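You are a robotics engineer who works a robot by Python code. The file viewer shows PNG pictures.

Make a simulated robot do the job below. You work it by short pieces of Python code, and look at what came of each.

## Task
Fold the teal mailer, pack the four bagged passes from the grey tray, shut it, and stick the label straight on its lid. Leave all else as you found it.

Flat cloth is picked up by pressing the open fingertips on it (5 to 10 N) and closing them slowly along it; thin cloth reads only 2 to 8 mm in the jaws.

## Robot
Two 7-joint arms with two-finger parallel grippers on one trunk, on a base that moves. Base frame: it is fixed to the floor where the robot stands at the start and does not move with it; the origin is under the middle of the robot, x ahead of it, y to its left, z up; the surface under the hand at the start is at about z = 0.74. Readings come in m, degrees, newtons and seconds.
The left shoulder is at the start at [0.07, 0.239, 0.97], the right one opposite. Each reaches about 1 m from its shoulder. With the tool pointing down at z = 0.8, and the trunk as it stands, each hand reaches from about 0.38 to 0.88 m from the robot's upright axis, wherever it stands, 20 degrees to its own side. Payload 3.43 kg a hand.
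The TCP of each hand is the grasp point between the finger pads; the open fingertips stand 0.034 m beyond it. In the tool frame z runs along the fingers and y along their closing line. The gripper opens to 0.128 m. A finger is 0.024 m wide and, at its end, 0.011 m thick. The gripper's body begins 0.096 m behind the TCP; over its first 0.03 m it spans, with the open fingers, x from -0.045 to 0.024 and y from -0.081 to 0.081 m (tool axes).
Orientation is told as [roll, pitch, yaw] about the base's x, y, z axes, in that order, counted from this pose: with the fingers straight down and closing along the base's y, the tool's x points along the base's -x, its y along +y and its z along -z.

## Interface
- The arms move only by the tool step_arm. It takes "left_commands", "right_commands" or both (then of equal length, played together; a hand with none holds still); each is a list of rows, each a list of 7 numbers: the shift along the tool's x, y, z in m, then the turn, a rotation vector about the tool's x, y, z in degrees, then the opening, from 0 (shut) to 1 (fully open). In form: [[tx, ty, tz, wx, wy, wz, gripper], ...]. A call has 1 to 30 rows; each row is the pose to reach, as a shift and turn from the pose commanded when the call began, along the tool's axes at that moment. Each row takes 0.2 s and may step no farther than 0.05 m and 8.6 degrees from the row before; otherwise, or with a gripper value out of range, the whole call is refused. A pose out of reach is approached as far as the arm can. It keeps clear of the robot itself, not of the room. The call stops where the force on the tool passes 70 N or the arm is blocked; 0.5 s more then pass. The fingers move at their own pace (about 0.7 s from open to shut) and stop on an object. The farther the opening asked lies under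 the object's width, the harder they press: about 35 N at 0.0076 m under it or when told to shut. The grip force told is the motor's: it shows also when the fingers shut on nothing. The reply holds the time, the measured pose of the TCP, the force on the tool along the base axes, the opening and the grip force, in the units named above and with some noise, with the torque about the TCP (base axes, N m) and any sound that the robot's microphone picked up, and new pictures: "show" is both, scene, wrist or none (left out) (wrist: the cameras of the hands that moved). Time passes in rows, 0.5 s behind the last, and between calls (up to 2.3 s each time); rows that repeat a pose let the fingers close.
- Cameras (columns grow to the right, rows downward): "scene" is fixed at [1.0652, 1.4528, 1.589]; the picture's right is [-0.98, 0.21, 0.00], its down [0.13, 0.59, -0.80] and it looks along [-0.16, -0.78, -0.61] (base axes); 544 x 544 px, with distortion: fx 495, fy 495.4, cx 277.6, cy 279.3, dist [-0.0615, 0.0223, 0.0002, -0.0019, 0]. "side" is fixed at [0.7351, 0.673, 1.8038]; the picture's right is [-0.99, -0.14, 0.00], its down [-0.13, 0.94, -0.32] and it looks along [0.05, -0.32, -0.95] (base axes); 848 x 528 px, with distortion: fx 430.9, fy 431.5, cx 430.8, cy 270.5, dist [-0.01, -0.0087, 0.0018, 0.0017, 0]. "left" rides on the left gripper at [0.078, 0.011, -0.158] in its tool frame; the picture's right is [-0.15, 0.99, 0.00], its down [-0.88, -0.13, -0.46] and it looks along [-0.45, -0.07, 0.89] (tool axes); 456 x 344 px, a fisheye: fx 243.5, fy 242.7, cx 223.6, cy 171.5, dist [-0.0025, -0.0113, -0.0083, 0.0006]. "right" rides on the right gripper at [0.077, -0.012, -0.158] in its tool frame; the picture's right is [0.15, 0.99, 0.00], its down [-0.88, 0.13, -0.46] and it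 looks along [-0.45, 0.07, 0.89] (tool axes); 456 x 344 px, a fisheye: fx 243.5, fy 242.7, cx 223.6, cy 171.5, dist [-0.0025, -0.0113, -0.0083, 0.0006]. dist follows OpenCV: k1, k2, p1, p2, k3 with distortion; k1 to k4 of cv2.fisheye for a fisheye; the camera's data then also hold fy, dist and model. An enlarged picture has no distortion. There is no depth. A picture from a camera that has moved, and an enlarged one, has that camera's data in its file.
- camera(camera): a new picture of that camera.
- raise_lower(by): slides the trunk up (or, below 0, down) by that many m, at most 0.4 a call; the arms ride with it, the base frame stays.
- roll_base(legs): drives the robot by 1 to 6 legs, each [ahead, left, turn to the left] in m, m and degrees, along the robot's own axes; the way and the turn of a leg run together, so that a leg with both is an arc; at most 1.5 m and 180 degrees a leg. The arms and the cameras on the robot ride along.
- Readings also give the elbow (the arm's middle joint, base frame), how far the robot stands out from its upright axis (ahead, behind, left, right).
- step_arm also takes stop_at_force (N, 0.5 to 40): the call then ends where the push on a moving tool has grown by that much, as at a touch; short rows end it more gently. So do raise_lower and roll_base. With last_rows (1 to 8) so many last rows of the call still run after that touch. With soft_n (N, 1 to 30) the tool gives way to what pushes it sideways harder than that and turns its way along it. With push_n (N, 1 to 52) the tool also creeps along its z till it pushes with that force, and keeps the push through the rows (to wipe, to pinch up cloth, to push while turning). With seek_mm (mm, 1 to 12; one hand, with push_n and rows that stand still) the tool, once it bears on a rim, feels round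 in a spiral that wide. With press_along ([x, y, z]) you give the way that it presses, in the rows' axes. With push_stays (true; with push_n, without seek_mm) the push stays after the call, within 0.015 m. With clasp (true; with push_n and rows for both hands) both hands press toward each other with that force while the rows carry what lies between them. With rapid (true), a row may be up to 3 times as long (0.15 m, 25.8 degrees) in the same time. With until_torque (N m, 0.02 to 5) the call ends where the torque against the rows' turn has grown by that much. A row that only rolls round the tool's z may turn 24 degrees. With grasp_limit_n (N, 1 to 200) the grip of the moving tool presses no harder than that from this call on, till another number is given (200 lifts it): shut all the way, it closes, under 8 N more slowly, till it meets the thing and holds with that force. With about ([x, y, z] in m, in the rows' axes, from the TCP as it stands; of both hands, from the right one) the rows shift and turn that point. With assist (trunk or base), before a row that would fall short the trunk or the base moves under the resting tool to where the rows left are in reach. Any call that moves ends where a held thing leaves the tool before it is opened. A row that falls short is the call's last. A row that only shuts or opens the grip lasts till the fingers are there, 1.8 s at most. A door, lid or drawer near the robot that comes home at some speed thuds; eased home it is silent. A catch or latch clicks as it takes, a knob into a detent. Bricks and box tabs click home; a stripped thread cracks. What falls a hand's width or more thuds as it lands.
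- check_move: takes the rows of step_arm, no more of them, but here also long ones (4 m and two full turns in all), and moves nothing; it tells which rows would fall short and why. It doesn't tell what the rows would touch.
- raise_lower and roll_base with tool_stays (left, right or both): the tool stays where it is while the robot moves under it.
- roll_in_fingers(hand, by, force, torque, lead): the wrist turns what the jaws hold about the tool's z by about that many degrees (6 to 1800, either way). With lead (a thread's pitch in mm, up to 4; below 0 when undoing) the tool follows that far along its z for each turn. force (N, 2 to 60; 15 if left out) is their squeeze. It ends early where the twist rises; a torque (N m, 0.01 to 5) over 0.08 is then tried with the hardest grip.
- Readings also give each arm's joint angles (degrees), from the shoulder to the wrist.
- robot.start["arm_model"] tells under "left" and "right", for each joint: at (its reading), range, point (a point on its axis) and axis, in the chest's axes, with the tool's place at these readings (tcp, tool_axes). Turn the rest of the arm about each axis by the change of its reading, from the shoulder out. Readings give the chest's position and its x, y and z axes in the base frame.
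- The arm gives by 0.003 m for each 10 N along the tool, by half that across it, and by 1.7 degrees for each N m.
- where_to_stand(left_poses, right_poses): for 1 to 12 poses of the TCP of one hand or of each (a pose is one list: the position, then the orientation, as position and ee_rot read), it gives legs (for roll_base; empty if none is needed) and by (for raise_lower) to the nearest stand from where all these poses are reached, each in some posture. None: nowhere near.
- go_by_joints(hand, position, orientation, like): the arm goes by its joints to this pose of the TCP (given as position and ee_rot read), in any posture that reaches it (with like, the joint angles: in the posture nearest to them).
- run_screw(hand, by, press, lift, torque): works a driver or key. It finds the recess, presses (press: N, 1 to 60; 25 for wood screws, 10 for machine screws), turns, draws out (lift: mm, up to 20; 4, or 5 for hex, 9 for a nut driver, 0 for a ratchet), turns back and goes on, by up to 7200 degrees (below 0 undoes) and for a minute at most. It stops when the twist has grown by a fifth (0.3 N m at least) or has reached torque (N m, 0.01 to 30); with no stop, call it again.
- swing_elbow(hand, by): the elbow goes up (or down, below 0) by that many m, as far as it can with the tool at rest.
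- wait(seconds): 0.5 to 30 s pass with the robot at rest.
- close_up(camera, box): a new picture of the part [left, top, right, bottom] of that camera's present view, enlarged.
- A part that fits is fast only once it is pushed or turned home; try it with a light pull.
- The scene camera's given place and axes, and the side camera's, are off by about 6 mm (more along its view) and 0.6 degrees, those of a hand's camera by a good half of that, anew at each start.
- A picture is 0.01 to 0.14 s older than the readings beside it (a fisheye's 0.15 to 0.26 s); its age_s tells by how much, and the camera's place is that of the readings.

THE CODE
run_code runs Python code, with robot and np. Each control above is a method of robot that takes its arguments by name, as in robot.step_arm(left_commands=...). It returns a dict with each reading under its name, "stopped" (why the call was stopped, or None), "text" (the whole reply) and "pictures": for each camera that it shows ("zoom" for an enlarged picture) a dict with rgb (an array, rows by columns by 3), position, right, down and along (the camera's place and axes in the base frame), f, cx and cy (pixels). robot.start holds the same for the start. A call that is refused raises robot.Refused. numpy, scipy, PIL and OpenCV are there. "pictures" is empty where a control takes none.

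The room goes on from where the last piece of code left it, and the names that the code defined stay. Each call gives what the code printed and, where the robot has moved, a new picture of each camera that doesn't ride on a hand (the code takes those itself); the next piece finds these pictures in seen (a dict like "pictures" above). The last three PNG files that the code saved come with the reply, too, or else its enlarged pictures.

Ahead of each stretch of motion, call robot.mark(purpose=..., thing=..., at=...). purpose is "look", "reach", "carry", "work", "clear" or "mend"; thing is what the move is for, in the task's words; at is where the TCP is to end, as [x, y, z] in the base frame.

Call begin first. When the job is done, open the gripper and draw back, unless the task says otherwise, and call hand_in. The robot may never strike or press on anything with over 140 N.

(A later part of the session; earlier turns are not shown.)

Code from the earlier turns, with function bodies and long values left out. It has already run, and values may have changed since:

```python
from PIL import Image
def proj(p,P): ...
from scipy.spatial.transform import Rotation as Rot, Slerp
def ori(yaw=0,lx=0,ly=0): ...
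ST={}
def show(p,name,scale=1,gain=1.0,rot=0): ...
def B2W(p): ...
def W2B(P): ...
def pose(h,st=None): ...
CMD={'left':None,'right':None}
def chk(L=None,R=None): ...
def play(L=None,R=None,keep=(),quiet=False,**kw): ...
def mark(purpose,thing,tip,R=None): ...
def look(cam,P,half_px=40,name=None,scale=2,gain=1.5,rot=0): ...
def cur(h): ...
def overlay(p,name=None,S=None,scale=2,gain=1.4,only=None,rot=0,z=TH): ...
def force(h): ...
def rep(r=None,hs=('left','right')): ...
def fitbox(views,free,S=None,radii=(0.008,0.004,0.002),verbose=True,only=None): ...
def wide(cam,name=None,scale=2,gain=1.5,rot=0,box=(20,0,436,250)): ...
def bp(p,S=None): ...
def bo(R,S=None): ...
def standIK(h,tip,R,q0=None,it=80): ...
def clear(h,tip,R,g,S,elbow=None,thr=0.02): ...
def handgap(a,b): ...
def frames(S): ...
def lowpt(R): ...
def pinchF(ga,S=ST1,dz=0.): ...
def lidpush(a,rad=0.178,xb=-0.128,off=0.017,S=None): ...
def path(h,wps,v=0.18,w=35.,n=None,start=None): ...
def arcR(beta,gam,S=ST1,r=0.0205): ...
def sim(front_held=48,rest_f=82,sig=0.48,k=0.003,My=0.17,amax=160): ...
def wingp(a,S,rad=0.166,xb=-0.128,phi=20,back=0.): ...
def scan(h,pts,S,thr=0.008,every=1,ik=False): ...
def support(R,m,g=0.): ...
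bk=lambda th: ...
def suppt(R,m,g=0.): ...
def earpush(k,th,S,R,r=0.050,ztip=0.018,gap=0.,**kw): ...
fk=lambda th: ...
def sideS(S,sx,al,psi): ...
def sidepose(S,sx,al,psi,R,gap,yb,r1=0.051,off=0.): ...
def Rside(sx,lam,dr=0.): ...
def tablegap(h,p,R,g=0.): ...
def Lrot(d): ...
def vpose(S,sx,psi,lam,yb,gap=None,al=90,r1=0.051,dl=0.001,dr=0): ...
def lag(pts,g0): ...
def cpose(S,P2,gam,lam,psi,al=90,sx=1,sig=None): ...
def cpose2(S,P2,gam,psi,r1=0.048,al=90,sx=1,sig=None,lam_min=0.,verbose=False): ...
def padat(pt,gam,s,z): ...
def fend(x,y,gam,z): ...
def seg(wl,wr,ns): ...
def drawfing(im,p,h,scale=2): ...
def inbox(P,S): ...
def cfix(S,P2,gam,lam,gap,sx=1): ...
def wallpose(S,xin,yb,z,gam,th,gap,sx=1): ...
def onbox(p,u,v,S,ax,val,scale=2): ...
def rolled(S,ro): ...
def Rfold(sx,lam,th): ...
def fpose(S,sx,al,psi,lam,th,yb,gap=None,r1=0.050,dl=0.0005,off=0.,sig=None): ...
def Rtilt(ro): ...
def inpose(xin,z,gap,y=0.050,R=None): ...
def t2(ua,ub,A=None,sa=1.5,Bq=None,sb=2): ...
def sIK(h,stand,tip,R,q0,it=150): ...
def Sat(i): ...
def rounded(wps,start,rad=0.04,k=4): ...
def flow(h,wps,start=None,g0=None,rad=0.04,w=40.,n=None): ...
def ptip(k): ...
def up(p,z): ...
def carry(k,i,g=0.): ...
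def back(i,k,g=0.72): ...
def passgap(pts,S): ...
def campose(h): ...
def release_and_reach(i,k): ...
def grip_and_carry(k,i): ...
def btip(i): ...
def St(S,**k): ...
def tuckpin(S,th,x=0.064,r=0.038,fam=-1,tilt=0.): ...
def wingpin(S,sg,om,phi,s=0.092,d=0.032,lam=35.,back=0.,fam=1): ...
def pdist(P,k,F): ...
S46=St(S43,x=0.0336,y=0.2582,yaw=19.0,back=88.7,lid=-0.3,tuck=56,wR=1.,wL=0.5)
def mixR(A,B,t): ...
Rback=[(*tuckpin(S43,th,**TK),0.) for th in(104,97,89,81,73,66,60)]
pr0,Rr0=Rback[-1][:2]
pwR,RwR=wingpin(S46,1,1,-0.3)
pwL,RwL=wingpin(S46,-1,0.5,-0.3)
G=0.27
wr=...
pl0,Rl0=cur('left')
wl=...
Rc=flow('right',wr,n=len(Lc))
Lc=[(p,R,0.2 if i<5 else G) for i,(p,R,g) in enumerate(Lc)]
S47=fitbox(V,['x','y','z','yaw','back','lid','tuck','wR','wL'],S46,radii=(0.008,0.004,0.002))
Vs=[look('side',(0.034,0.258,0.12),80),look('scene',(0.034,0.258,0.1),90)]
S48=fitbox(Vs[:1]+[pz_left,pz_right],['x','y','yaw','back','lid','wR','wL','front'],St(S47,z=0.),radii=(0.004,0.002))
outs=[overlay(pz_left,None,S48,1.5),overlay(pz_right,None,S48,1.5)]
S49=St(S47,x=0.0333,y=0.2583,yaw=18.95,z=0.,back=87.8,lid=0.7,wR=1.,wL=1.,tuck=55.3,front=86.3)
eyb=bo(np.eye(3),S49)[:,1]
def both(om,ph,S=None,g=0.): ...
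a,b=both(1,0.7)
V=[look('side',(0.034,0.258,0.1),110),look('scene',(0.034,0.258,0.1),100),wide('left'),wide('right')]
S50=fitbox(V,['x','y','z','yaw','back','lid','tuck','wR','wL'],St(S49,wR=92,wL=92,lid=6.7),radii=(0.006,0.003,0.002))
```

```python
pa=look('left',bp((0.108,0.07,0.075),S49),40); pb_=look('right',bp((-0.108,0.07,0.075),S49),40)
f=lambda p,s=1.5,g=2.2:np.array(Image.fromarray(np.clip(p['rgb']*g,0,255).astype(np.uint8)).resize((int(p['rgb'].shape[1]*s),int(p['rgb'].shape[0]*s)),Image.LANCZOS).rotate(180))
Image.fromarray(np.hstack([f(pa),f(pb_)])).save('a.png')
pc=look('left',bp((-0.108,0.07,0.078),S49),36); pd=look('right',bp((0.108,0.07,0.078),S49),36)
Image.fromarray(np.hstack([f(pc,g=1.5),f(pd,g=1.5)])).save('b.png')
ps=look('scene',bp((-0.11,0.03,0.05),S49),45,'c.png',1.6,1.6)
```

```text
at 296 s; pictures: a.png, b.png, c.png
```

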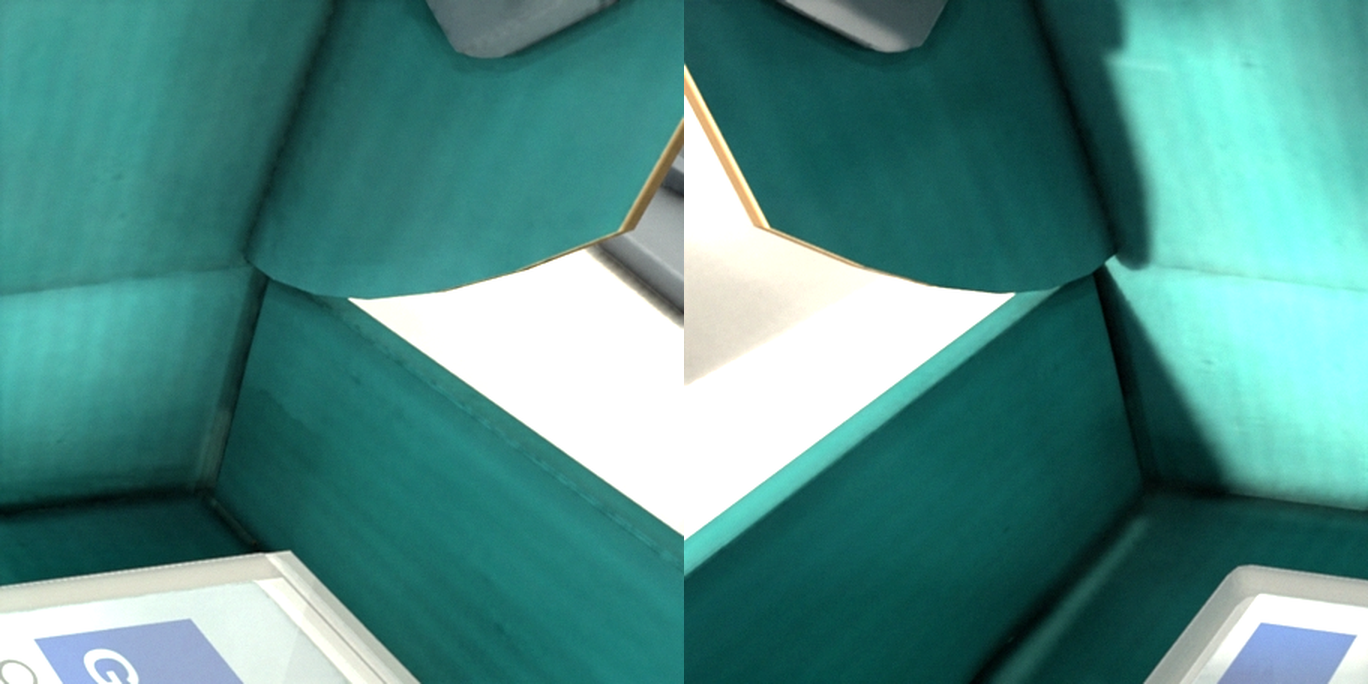

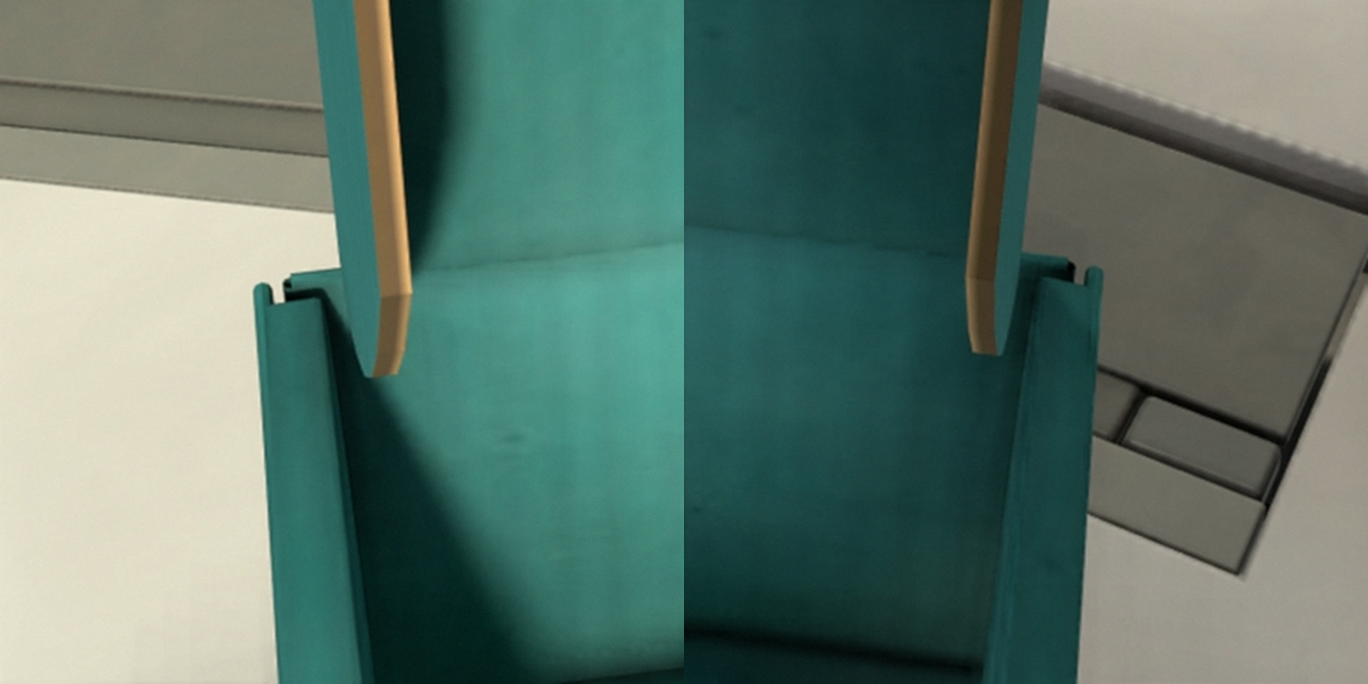

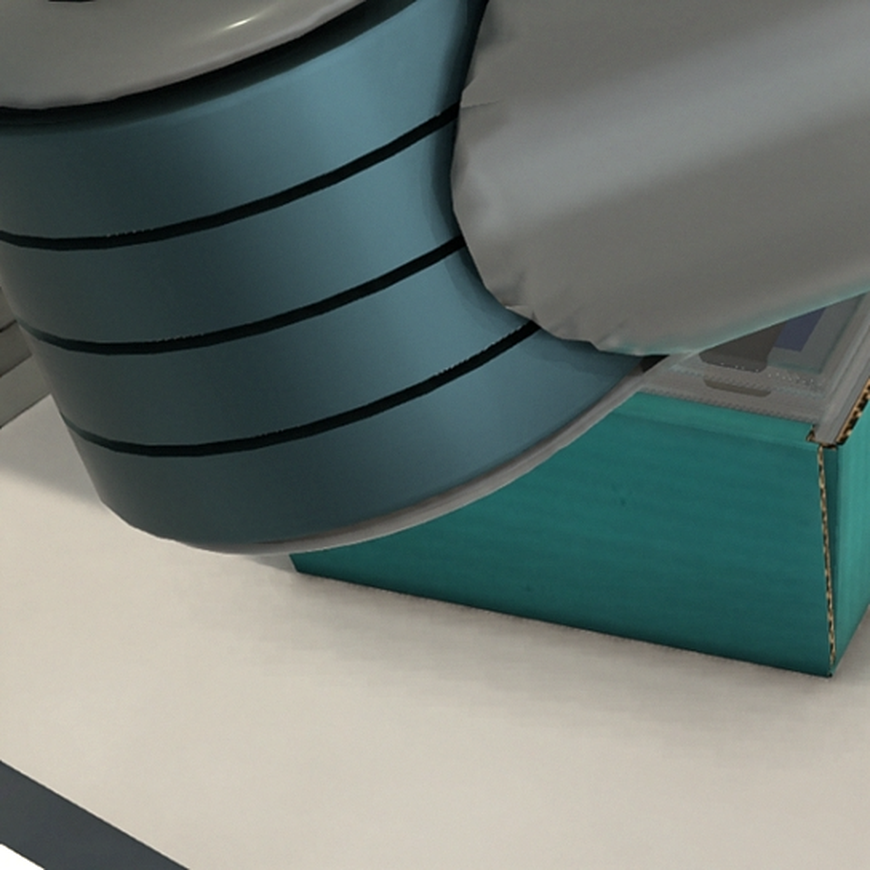

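```python
phs=6.7+np.cumsum([2,4]+[4.6]*7+[3,1.6]); print(phs[-1])
rowsLR=[both(92,p_) for p_ in phs]
Lr=[x[0] for x in rowsLR]; Rr_=[x[1] for x in rowsLR]
r=chk(Lr,Rr_); assert 'every row is in reach' in r['text']
print(clear('left',*Lr[-1],St(S49,wR=92,wL=92,lid=phs[-1]),None,0.04))
mark('work','lid of the mailer',*Rr_[-1][:2])
r=play(Lr,Rr_,keep=['left','right'])
V=[look('side',(0.034,0.258,0.1),110),look('scene',(0.034,0.258,0.1),100),wide('left'),wide('right')]
S50=fitbox(V,['x','y','z','yaw','lid','tuck'],St(S49,wR=92,wL=92,back=89.5,lid=phs[-1]-1.7),radii=(0.005,0.003,0.002))
print(inbox(pose('left')[0],S50),inbox(pose('right')[0],S50),inbox(CMD['left'][0],S49),inbox(CMD['right'][0],S49))
overlay(V[0],'a.png',S50,1.3); overlay(V[2],'b.png',S50,2,) ; overlay(V[3],'c.png',S50,2)
```

```text
49.50000000000001
check: every row is in reach
['finger-front 34', 'finger-lid 20', 'finger-tuck 19', 'finger-efL 31', 'finger-wL -1', 'finger-oL 25', 'finger-sL 26', 'finger-iL 26', 'body-tuck 31']
t 298.9 stopped: None
  L tip [-65.  215.  121.1] z [-0.343  0.93  -0.129] y [-0.936 -0.35  -0.035] F [-3.4 -0.8  3. ] M [-0.2  -0.21  0.04] w 0.0019 35.2 q [  49   29 -113  124  -44 -106  105] elb [-0.3  -0.07  0.24]
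  R tip [135.9 283.9 120.8] z [-0.3    0.945 -0.129] y [-0.954 -0.299  0.028] F [ 3.7  2.2 -0.1] M [ 0.32  0.05 -0.23] w 0.0021 34.7 q [  57   24 -123  123  -37 -115  112] elb [0.45 0.24 0.27]
fit {'x': '32.2(0.1)', 'y': '260.8(0.1)', 'z': '-1.2(0.1)', 'yaw': '19.0(0.1)', 'lid': '48.1(0.1)', 'tuck': '54.4(0.4)'} n 1304 med 1.16
[-106.8  -11.7  122.3] [105.6 -11.8 122. ] [-105.4  -10.3  118.8] [105.4 -10.3 118.8]
at 299 s; pictures: scene, side, a.png, b.png, c.png
```

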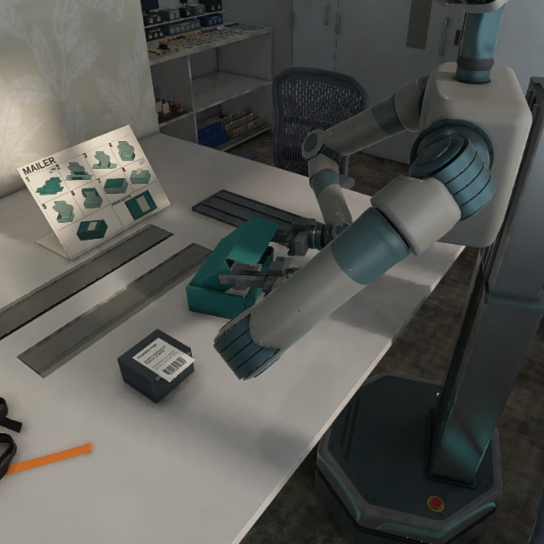

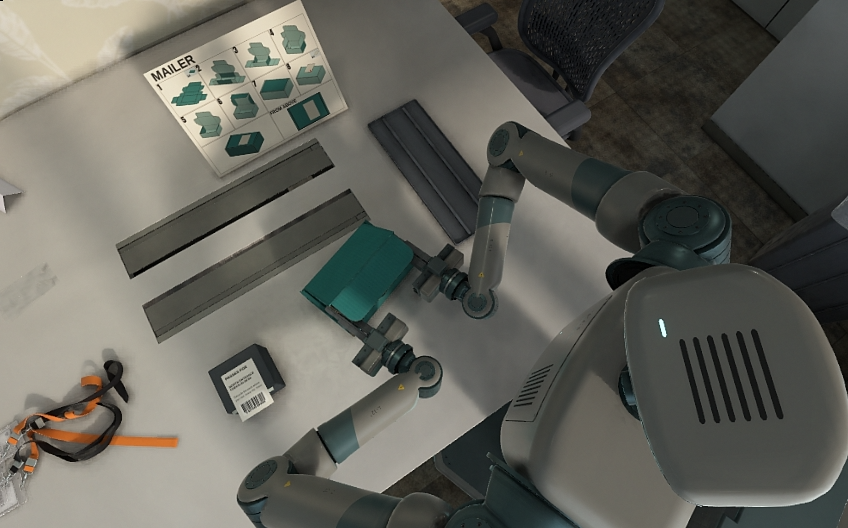

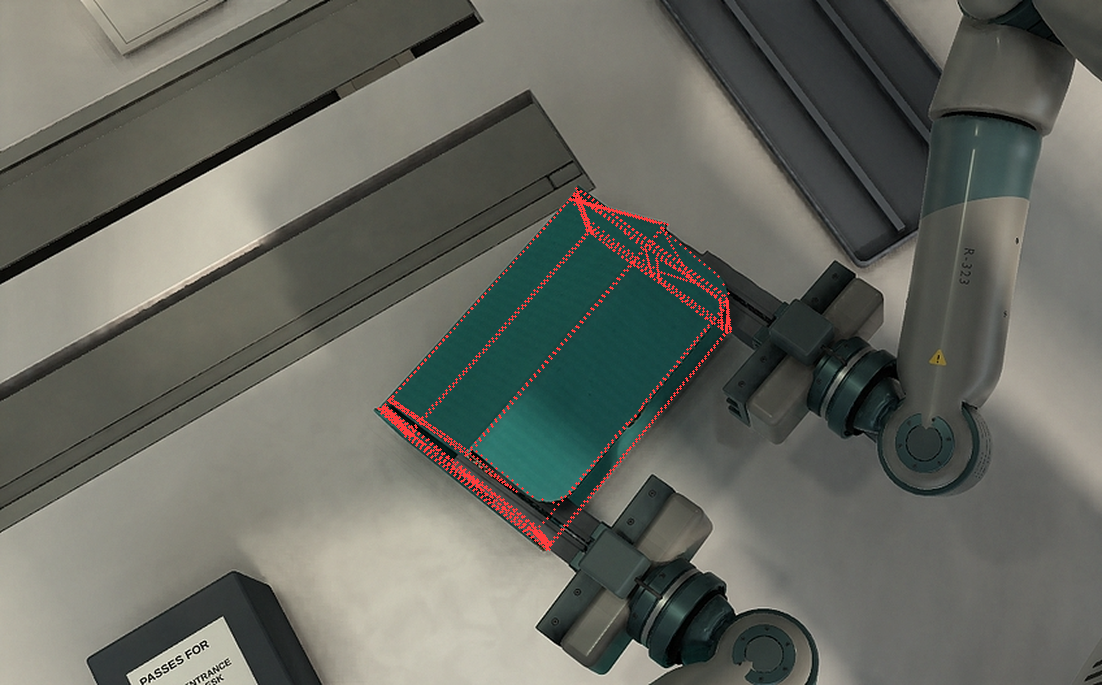

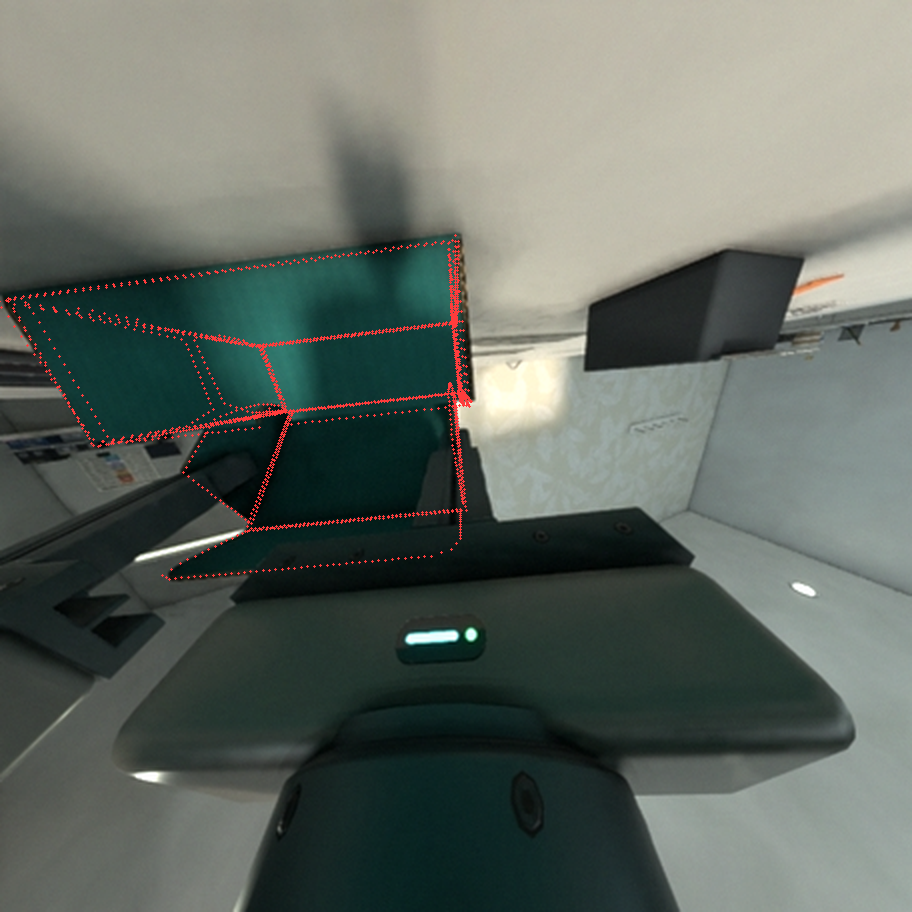

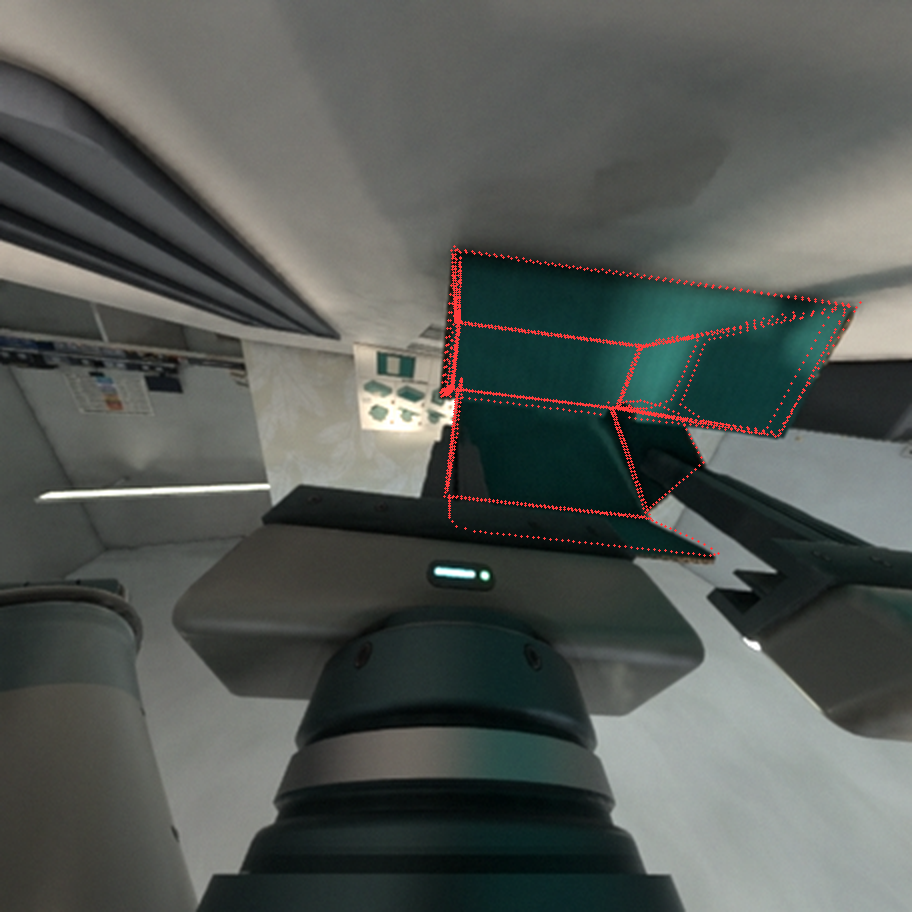

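```python
PL1=look('left',(-0.32,0.17,0.065),75,'a.png',2,1.3,180)
PS1=look('side',(-0.32,0.19,0.065),50,'b.png',1.5,1.0)
PC1=look('scene',(-0.32,0.19,0.055),48,'c.png',1.8,1.2)
```

```text
at 299 s; pictures: a.png, b.png, c.png
```

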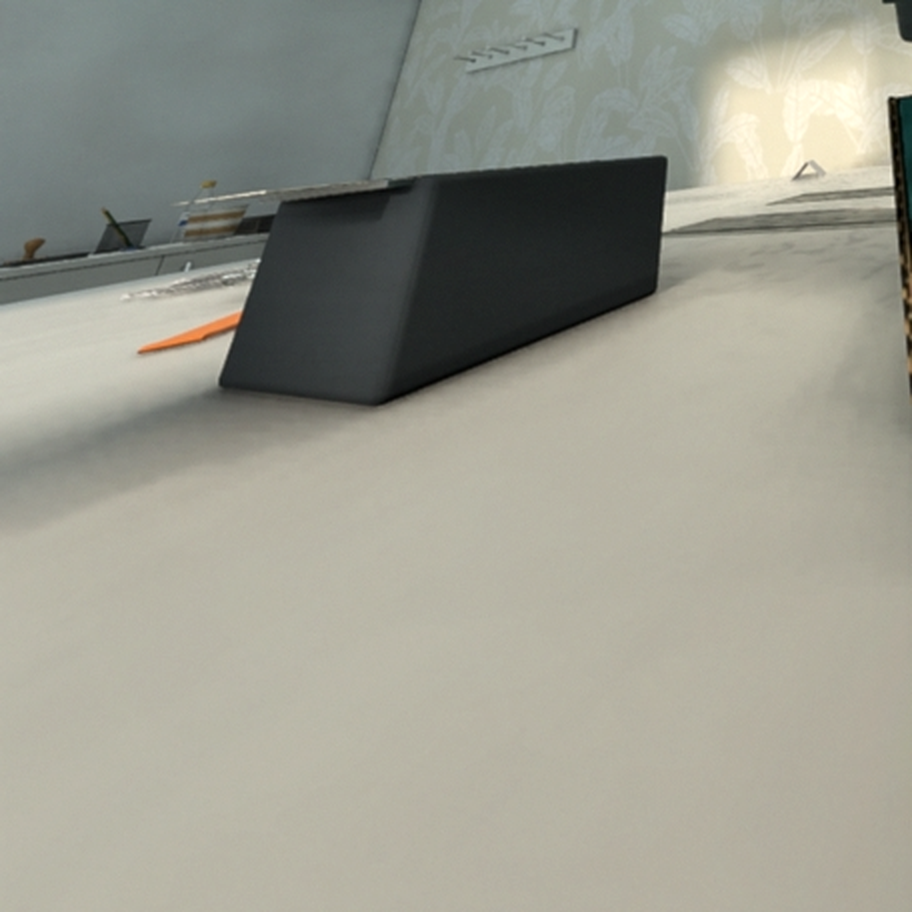

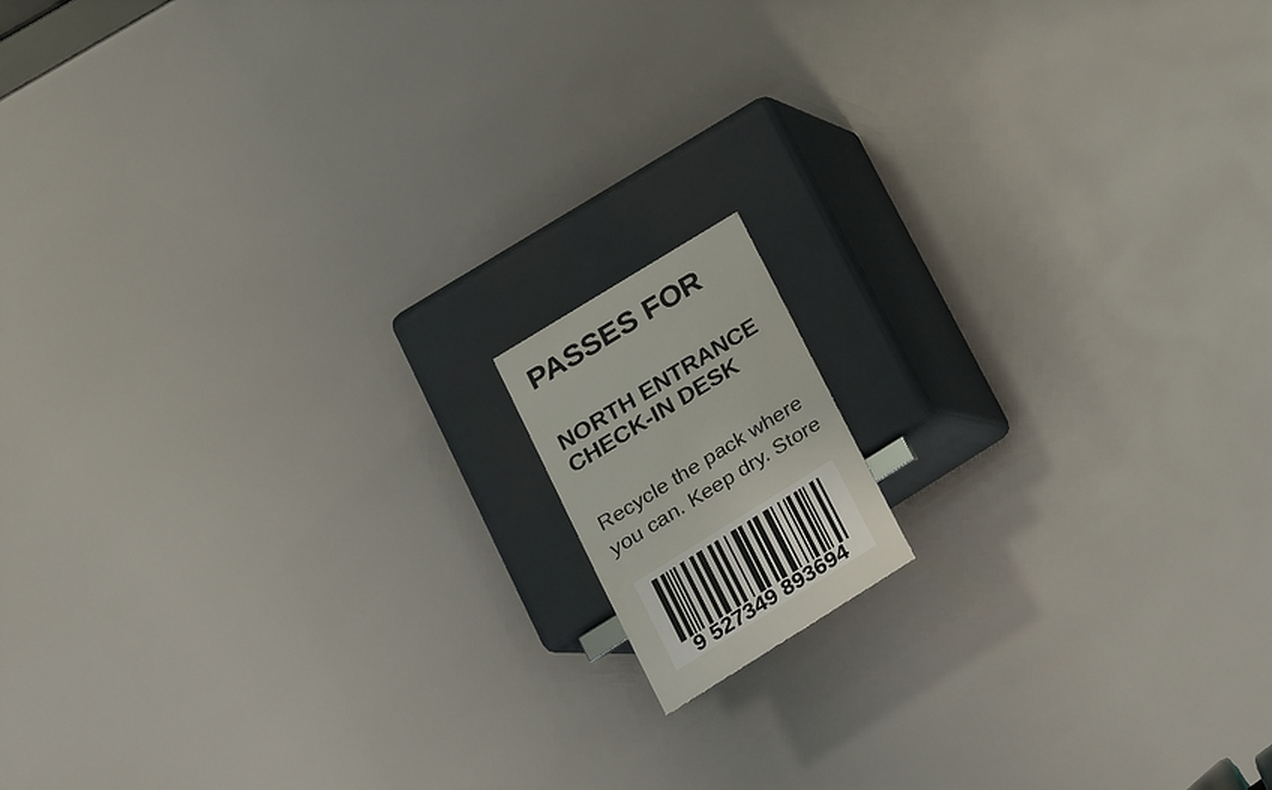

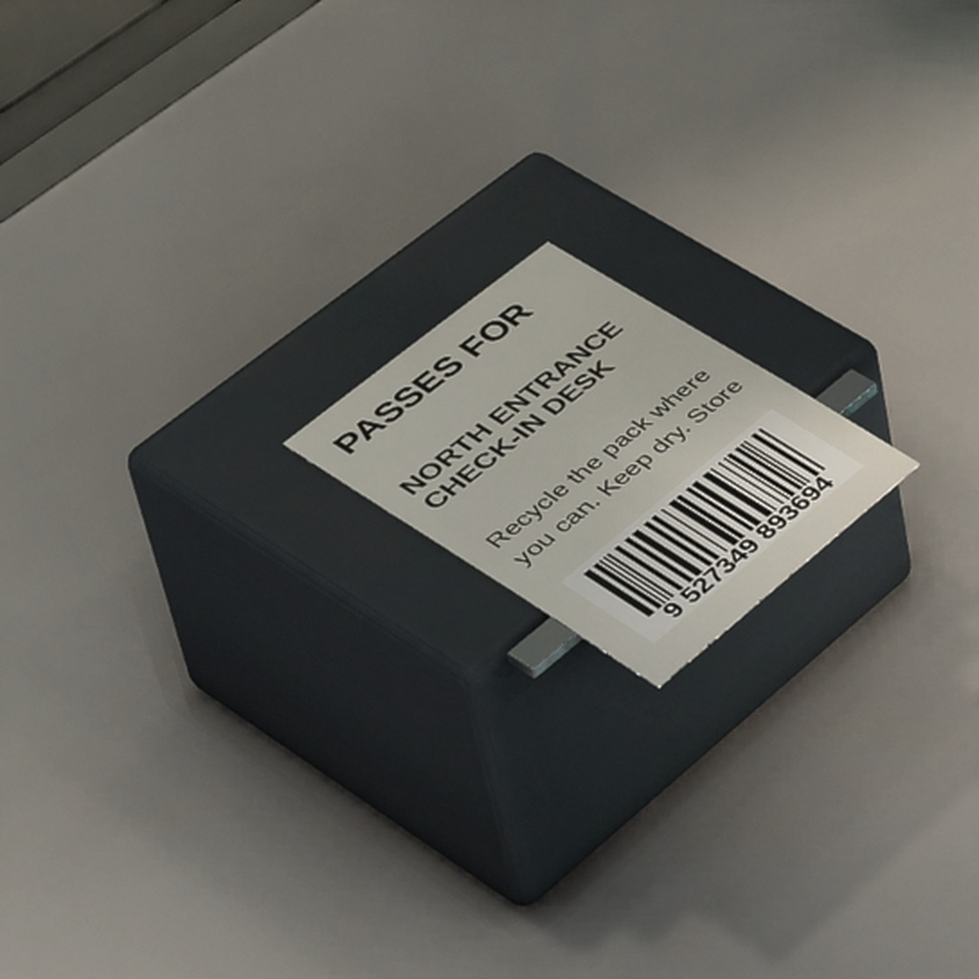

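```python
cs=dict(FL=((493,359),(283,444)),FR=((738,211),(549,241)),NR=((915,558),(920,465)),NL=((667,715),(661,689)))
LAB={}
for k,(a,b) in cs.items():
    X,e=t2(a,b,PS1,1.5,PC1,1.8); LAB[k]=X/1000; print(k,X,e)
print('w',np.linalg.norm(LAB['FL']-LAB['FR']),np.linalg.norm(LAB['NL']-LAB['NR']),'l',np.linalg.norm(LAB['FL']-LAB['NL']),np.linalg.norm(LAB['FR']-LAB['NR']))
for k,(a,b) in dict(barL=((590,662),(532,668)),barR=((917,459),(876,388)),barL2=((578,638),(508,650)),barR2=((903,436),(853,368))).items(): print(k,*t2(a,b,PS1,1.5,PC1,1.8))
for k in LAB: print(k,911-((proj(PL1,B2W(LAB[k]))+.5)*2-.5))
PL2=look('left',(LAB['NL']+LAB['NR'])/2+np.array([0,0.01,0]),28,'a.png',2,1.5,180)
for k in LAB: print(k,911-((proj(PL2,B2W(LAB[k]))+.5)*2-.5))
print(W2B(PL2['position']))
```

```text
FL [-347.2  221.1   75. ] [0.1 0.1]
FR [-271.1  220.4   75.2] [0.1 0.1]
NR [-272.3  106.8   74.1] [0. 0.]
NL [-347.8  107.2   73.7] [0.1 0.1]
w 0.07610348218051523 0.07550211917555692 l 0.11390899876655926 0.11361166313367657
barL [-359.5  131.6   74.5] [0.2 0.2]
barR [-260.3  131.    72.7] [0.3 0.3]
barL2 [-359.3  139.    75. ] [0.1 0.1]
barR2 [-260.1  138.1   74.5] [0. 0.]
FL [509.3437 165.4546]
FR [596.6446 153.6938]
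NR [252.9774 181.5369]
NL [155.8673 197.4547]
FL [1248.8879  367.7812]
FR [1606.9792  319.5405]
NR [197.3231 433.7475]
NL [-201.0035  499.0393]
[-0.0043  0.0309  0.0643]
at 299 s; pictures: a.png
```

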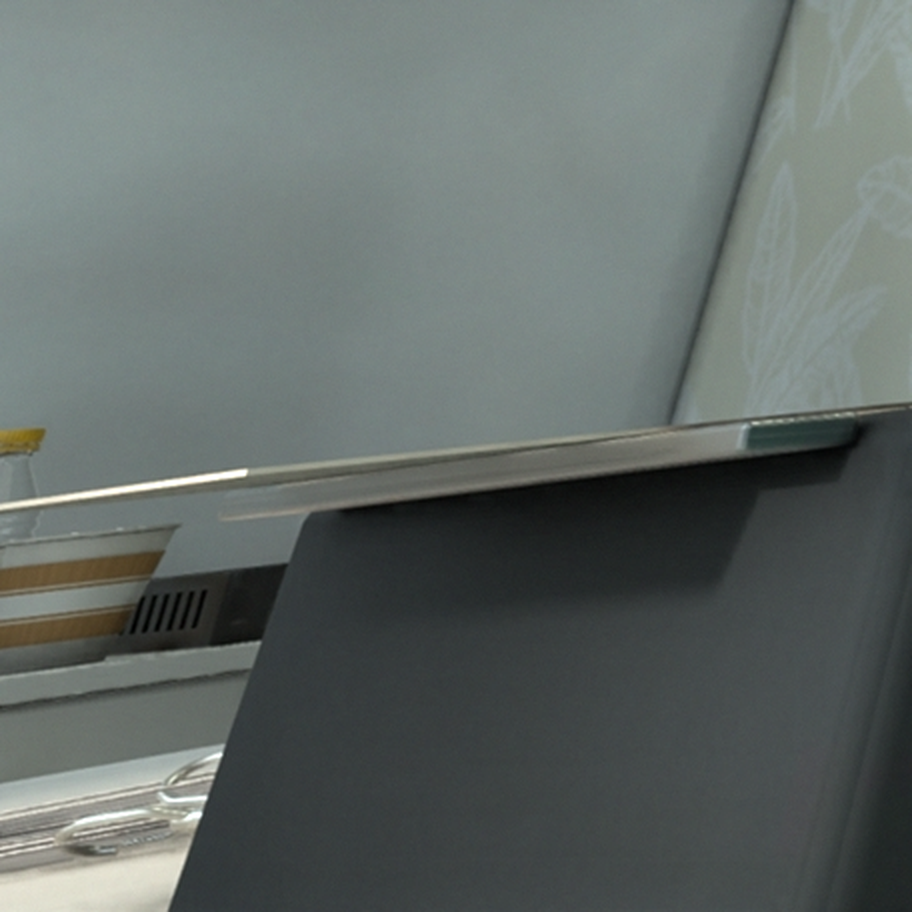

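```python
S51=St(S50,z=0.,x=0.0328,y=0.2600,wR=89,wL=89,back=89.5,lid=48.1,tuck=54.5)
def touch(S,k,xy,R,gap=0.,g=0.):
    "tip pose at which the fingertip's nearest corner lies on the outer face of panel k at xy"
    Rk,t=frames(S)[k]; m=-Rk[:,2]; c=Rk@np.array([xy[0],xy[1],0.0003])+t
    d,off=suppt(R,m,g); tip=c-off; tip=tip+m*((c-tip)@m+d+gap)
    return tip
RV_=bo(ori(0,0,0),S51)
def lidpush(S,lid,s=0.082,x=0.02,gap=0.,R=None): R=RV_ if R is None else R; return touch(St(S,lid=lid),'lid',(x,0.1545+s),R,gap),R
def tuckpush(S,lid,th,r,psi,x=-0.035,gap=0.):
    R=bo(ori(0,0,0),S); R=Rot.from_rotvec(np.radians(psi)*bo(np.eye(3),S)[:,0]).as_matrix()@R
    return touch(St(S,lid=lid,tuck=th),'tuck',(x,0.3035+r),R,gap),R
print(tuckpush(S51,48,55,0.055,65)[1].round(2), cur('left')[1].round(2))
pr0,Rr0=cur('right'); exb=bo(np.eye(3),S51)[:,0]
pt,Rt=lidpush(S51,48.1,gap=0.001); print(inbox(pt,S51))
G1=0.11
w=[(pr0-0.055*Rr0[:,2]+[0,0,0.003],mixR(Rr0,Rt,0.06),G1,0.11,0.012),(bp((0.145,-0.062,0.145),S51),mixR(Rr0,Rt,0.28),0.0,0.15,0.02),(bp((0.135,-0.02,0.200),S51),mixR(Rr0,Rt,0.7),0.,0.2,0.04),(pt+[0,0,0.04],Rt,0.,0.18,0.02),(pt+[0,0,0.008],Rt,0.,0.09,0),(pt,Rt,0.,0.035)]
Rc=flow('right',w,g0=G1); print(len(Rc))
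Rc=[(p,R,G1 if i<5 else 0.) for i,(p,R,g) in enumerate(Rc)]
for i,x in enumerate(Rc): print(i,inbox(x[0],S51),clear('right',*x,S51,None,0.014),handgap((*cur('left'),0.02),x))
r=chk(None,[(pr0,Rr0,G1)]+Rc)
```

```text
[[ 0.14 -0.95 -0.29]
 [-0.4  -0.32  0.86]
 [-0.91  0.   -0.42]] [[ 0.07 -0.94 -0.34]
 [-0.12 -0.35  0.93]
 [-0.99 -0.03 -0.13]]
[ 20.   29.6 136.9]
16
0 [104.9 -32.4 122.7] ['finger-wR 2'] 59
1 [104.5 -52.7 126.6] ['finger-tuck 12', 'finger-wR 2'] 59
2 [114.6 -65.3 133.2] ['finger-tuck 5'] 72
3 [130.7 -63.2 140.1] ['finger-tuck 5'] 89
4 [140.3 -58.5 148.7] ['finger-tuck 13'] 102
5 [142.2 -50.8 159.6] [] 115
6 [140.2 -41.7 171.5] [] 131
7 [136.2 -32.2 182.5] [] 147
8 [127.7 -21.9 190.9] ['finger-lid 9', 'finger-tuck 14', 'finger-wR 13'] 161
9 [109.7  -9.9 193.7] ['finger-lid 14', 'finger-tuck 14'] 170
10 [ 81.2   3.2 189.2] [] 162
11 [ 51.9  15.8 183.3] [] 144
12 [ 26.2  26.9 175.1] [] 120
13 [ 20.   29.6 158.3] [] 110
14 [ 20.   29.6 143.5] ['finger-lid 6'] 107
15 [ 20.   29.6 136.9] ['finger-lid 1'] 106
check: right hand would fall short: row 6, 7, 8, 9 (row 6: joint 4 at its end (1 is at the shoulder); short by 0.003 m and 1.0 degrees; another posture of the arm reaches the last pose; with assist the robot looks for a place from which the rows are in reach)
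at 299 s; pictures: scene, side
```

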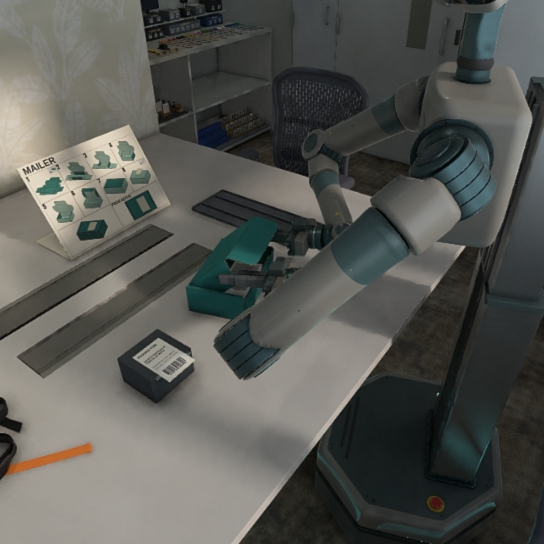

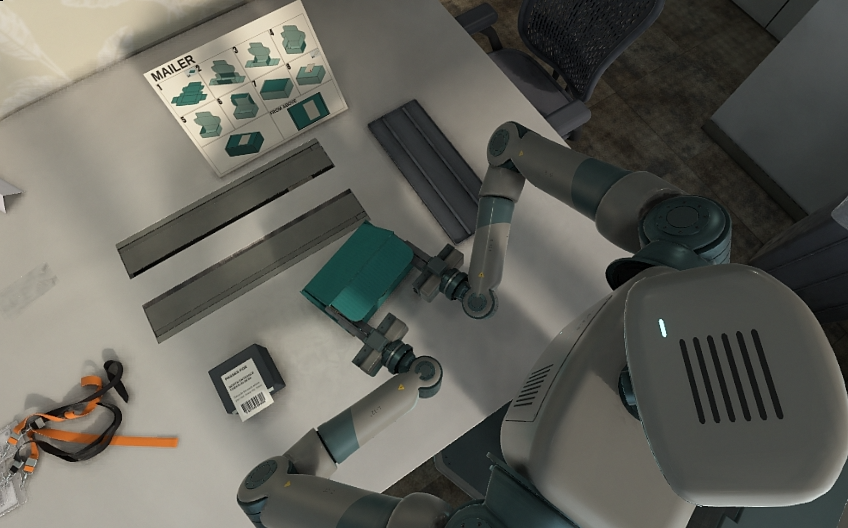

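```python
w=[(pr0-0.056*Rr0[:,2],Rr0,G1,0.11,0.010),(bp((0.146,-0.060,0.126),S51),mixR(Rr0,Rt,0.04),0.0,0.15,0.015),(bp((0.146,0.010,0.150),S51),mixR(Rr0,Rt,0.45),0.,0.2,0.04),(bp((0.105,0.035,0.178),S51),mixR(Rr0,Rt,0.82),0.,0.2,0.03),(pt+[0,0,0.036],Rt,0.,0.18,0.02),(pt+[0,0,0.008],Rt,0.,0.09,0),(pt,Rt,0.,0.035)]
Rc=flow('right',w,g0=G1); print(len(Rc))
Rc=[(p,R,G1 if i<4 else 0.) for i,(p,R,g) in enumerate(Rc)]
q=None
for i,x in enumerate(Rc):
    q,e,er,el=standIK('right',x[0],x[1],q,20); print(i,inbox(x[0],S51),clear('right',*x,S51,None,0.016),q.astype(int),el)
r=chk(None,[(pr0,Rr0,G1)]+Rc)
```

```text
17
0 [104.9 -32.9 121.6] ['finger-wR 2'] [  46   28 -112  125  -46 -110  101] [0.49 0.2  0.22]
1 [104.5 -53.7 124.5] ['finger-wR 2'] [  37   30 -103  127  -52 -105   94] [0.52 0.16 0.19]
2 [120.  -64.7 126.2] ['finger-wR 10'] [  30   33  -96  130  -55 -100   89] [0.55 0.13 0.17]
3 [143.8 -54.5 128. ] [] [ 27  37 -88 134 -49 -96  86] [0.59 0.12 0.18]
4 [146.  -38.7 133.3] [] [ 27  37 -80 137 -36 -95  79] [0.58 0.12 0.18]
5 [145.8 -23.  138.8] [] [ 29  35 -72 139 -22 -97  74] [0.57 0.13 0.19]
6 [144.6  -8.3 144.4] [] [  32   34  -66  139   -8 -101   70] [0.55 0.15 0.19]
7 [140.9   4.1 150.4] ['finger-lid 15', 'finger-wR 15'] [  36   32  -61  136    6 -105   69] [0.53 0.18 0.21]
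8 [134.8  14.3 156.8] ['finger-lid 11', 'finger-wR 12'] [  42   30  -59  133   19 -108   69] [0.51 0.2  0.23]
9 [126.1  22.  163.5] ['finger-lid 14', 'finger-wR 14'] [  48   29  -59  128   32 -109   72] [0.5  0.23 0.26]
10 [114.5  27.9 170.1] [] [  56   28  -62  122   44 -109   74] [0.48 0.26 0.3 ]
11 [ 96.8  32.2 175. ] [] [  63   27  -66  115   56 -106   76] [0.46 0.28 0.33]
12 [ 66.6  32.6 175.7] [] [  69   23  -71  107   66 -103   77] [0.43 0.29 0.37]
13 [ 33.4  30.5 173.1] [] [  73   19  -76   99   73 -100   77] [0.39 0.3  0.39]
14 [ 20.   29.6 158.7] [] [ 75  17 -81  95  76 -96  77] [0.38 0.3  0.4 ]
15 [ 20.   29.6 143.6] ['finger-lid 6'] [ 76  18 -84  95  77 -92  77] [0.38 0.3  0.41]
16 [ 20.   29.6 136.9] ['finger-lid 1'] [ 77  18 -87  95  78 -90  78] [0.38 0.3  0.41]
check: every row is in reach
at 299 s; pictures: scene, side
```

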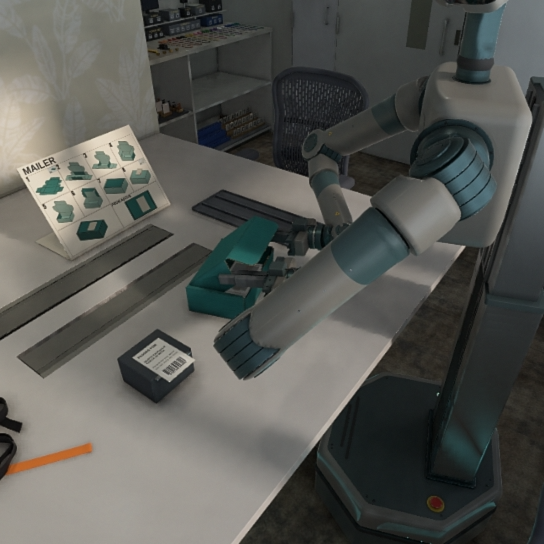

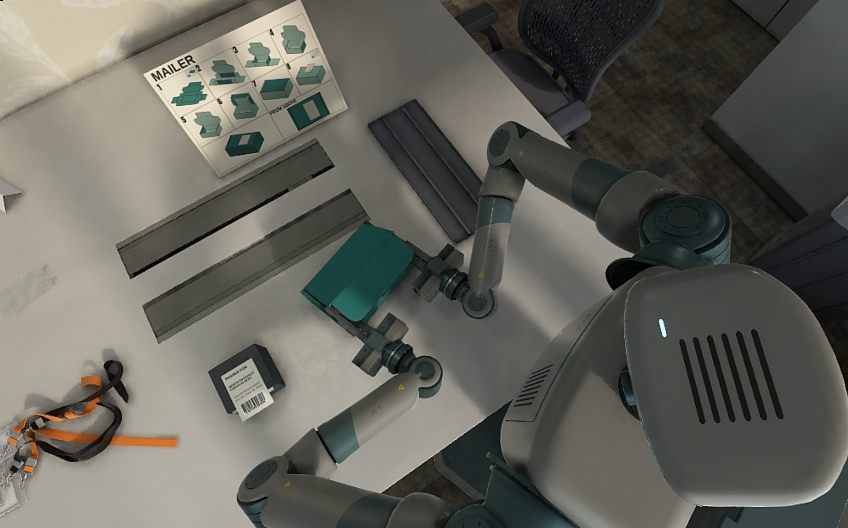

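```python
G1=0.15
w=[(pr0-0.066*Rr0[:,2],Rr0,G1,0.11,0.008),(bp((0.150,-0.066,0.126),S51),mixR(Rr0,Rt,0.03),0.0,0.14,0.015),(bp((0.150,0.012,0.150),S51),mixR(Rr0,Rt,0.43),0.,0.2,0.04),(bp((0.108,0.037,0.180),S51),mixR(Rr0,Rt,0.82),0.,0.2,0.03),(pt+[0,0,0.036],Rt,0.,0.18,0.02),(pt+[0,0,0.009],Rt,0.,0.09,0),(pt+[0,0,0.001],Rt,0.,0.035)]
Rc=flow('right',w,g0=G1); Rc=[(pr0,Rr0,G1)]+[(p,R,G1 if i<4 else 0.) for i,(p,R,g) in enumerate(Rc)]
print([inbox(x[0],S51).tolist() for x in Rc[:7]])
r=chk(None,Rc); assert 'every row is in reach' in r['text']
mark('reach','lid of the mailer',pt,Rt)
r=play(None,Rc,keep=['right']); rep(None,['left'])
V=[look('side',(0.034,0.258,0.1),110),look('scene',(0.034,0.258,0.1),100),wide('left'),wide('right')]
S52=fitbox(V,['x','y','z','yaw','lid','tuck'],S51,radii=(0.005,0.003,0.002))
print(inbox(pose('left')[0],S52),inbox(pose('right')[0],S52),inbox(CMD['right'][0],S51))
overlay(V[0],'a.png',S52,1.3); overlay(V[3],'c.png',S52,2)
```

```text
[[105.3, -12.1, 118.8], [104.9, -32.8, 121.6], [104.5, -53.4, 124.4], [105.5, -74.3, 127.3], [130.6, -70.8, 126.7], [149.4, -56.1, 129.1], [150.0, -38.0, 134.6]]
check: every row is in reach
t 303.8 stopped: None
  R tip [ 39.4 293.2 137.8] z [-0.005  0.004 -1.   ] y [-0.947 -0.32   0.003] F [-1.2 -0.1  1.2] M [-0.01  0.01 -0.01] w 0.0001 22.0 q [ 70  17 -77  96  71 -98  76] elb [0.38 0.29 0.37]
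  L tip [-62.  216.4 121. ] z [-0.342  0.931 -0.124] y [-0.937 -0.348 -0.028] F [ 1.3 -1.2  3.5] M [ 0.16  0.14 -0.02] w 0.0019 34.9 q [  49   29 -113  123  -44 -106  104] elb [-0.29 -0.07  0.24]
fit {'x': '33.2(0.1)', 'y': '261.6(0.1)', 'z': '-0.6(0.2)', 'yaw': '19.1(0.1)', 'lid': '48.7(0.1)', 'tuck': '51.7(0.3)'} n 1213 med 1.06
[-104.8  -11.6  121.6] [ 16.3  27.8 138.4] [ 20.   29.6 137.9]
at 304 s; pictures: scene, side, a.png, c.png
```

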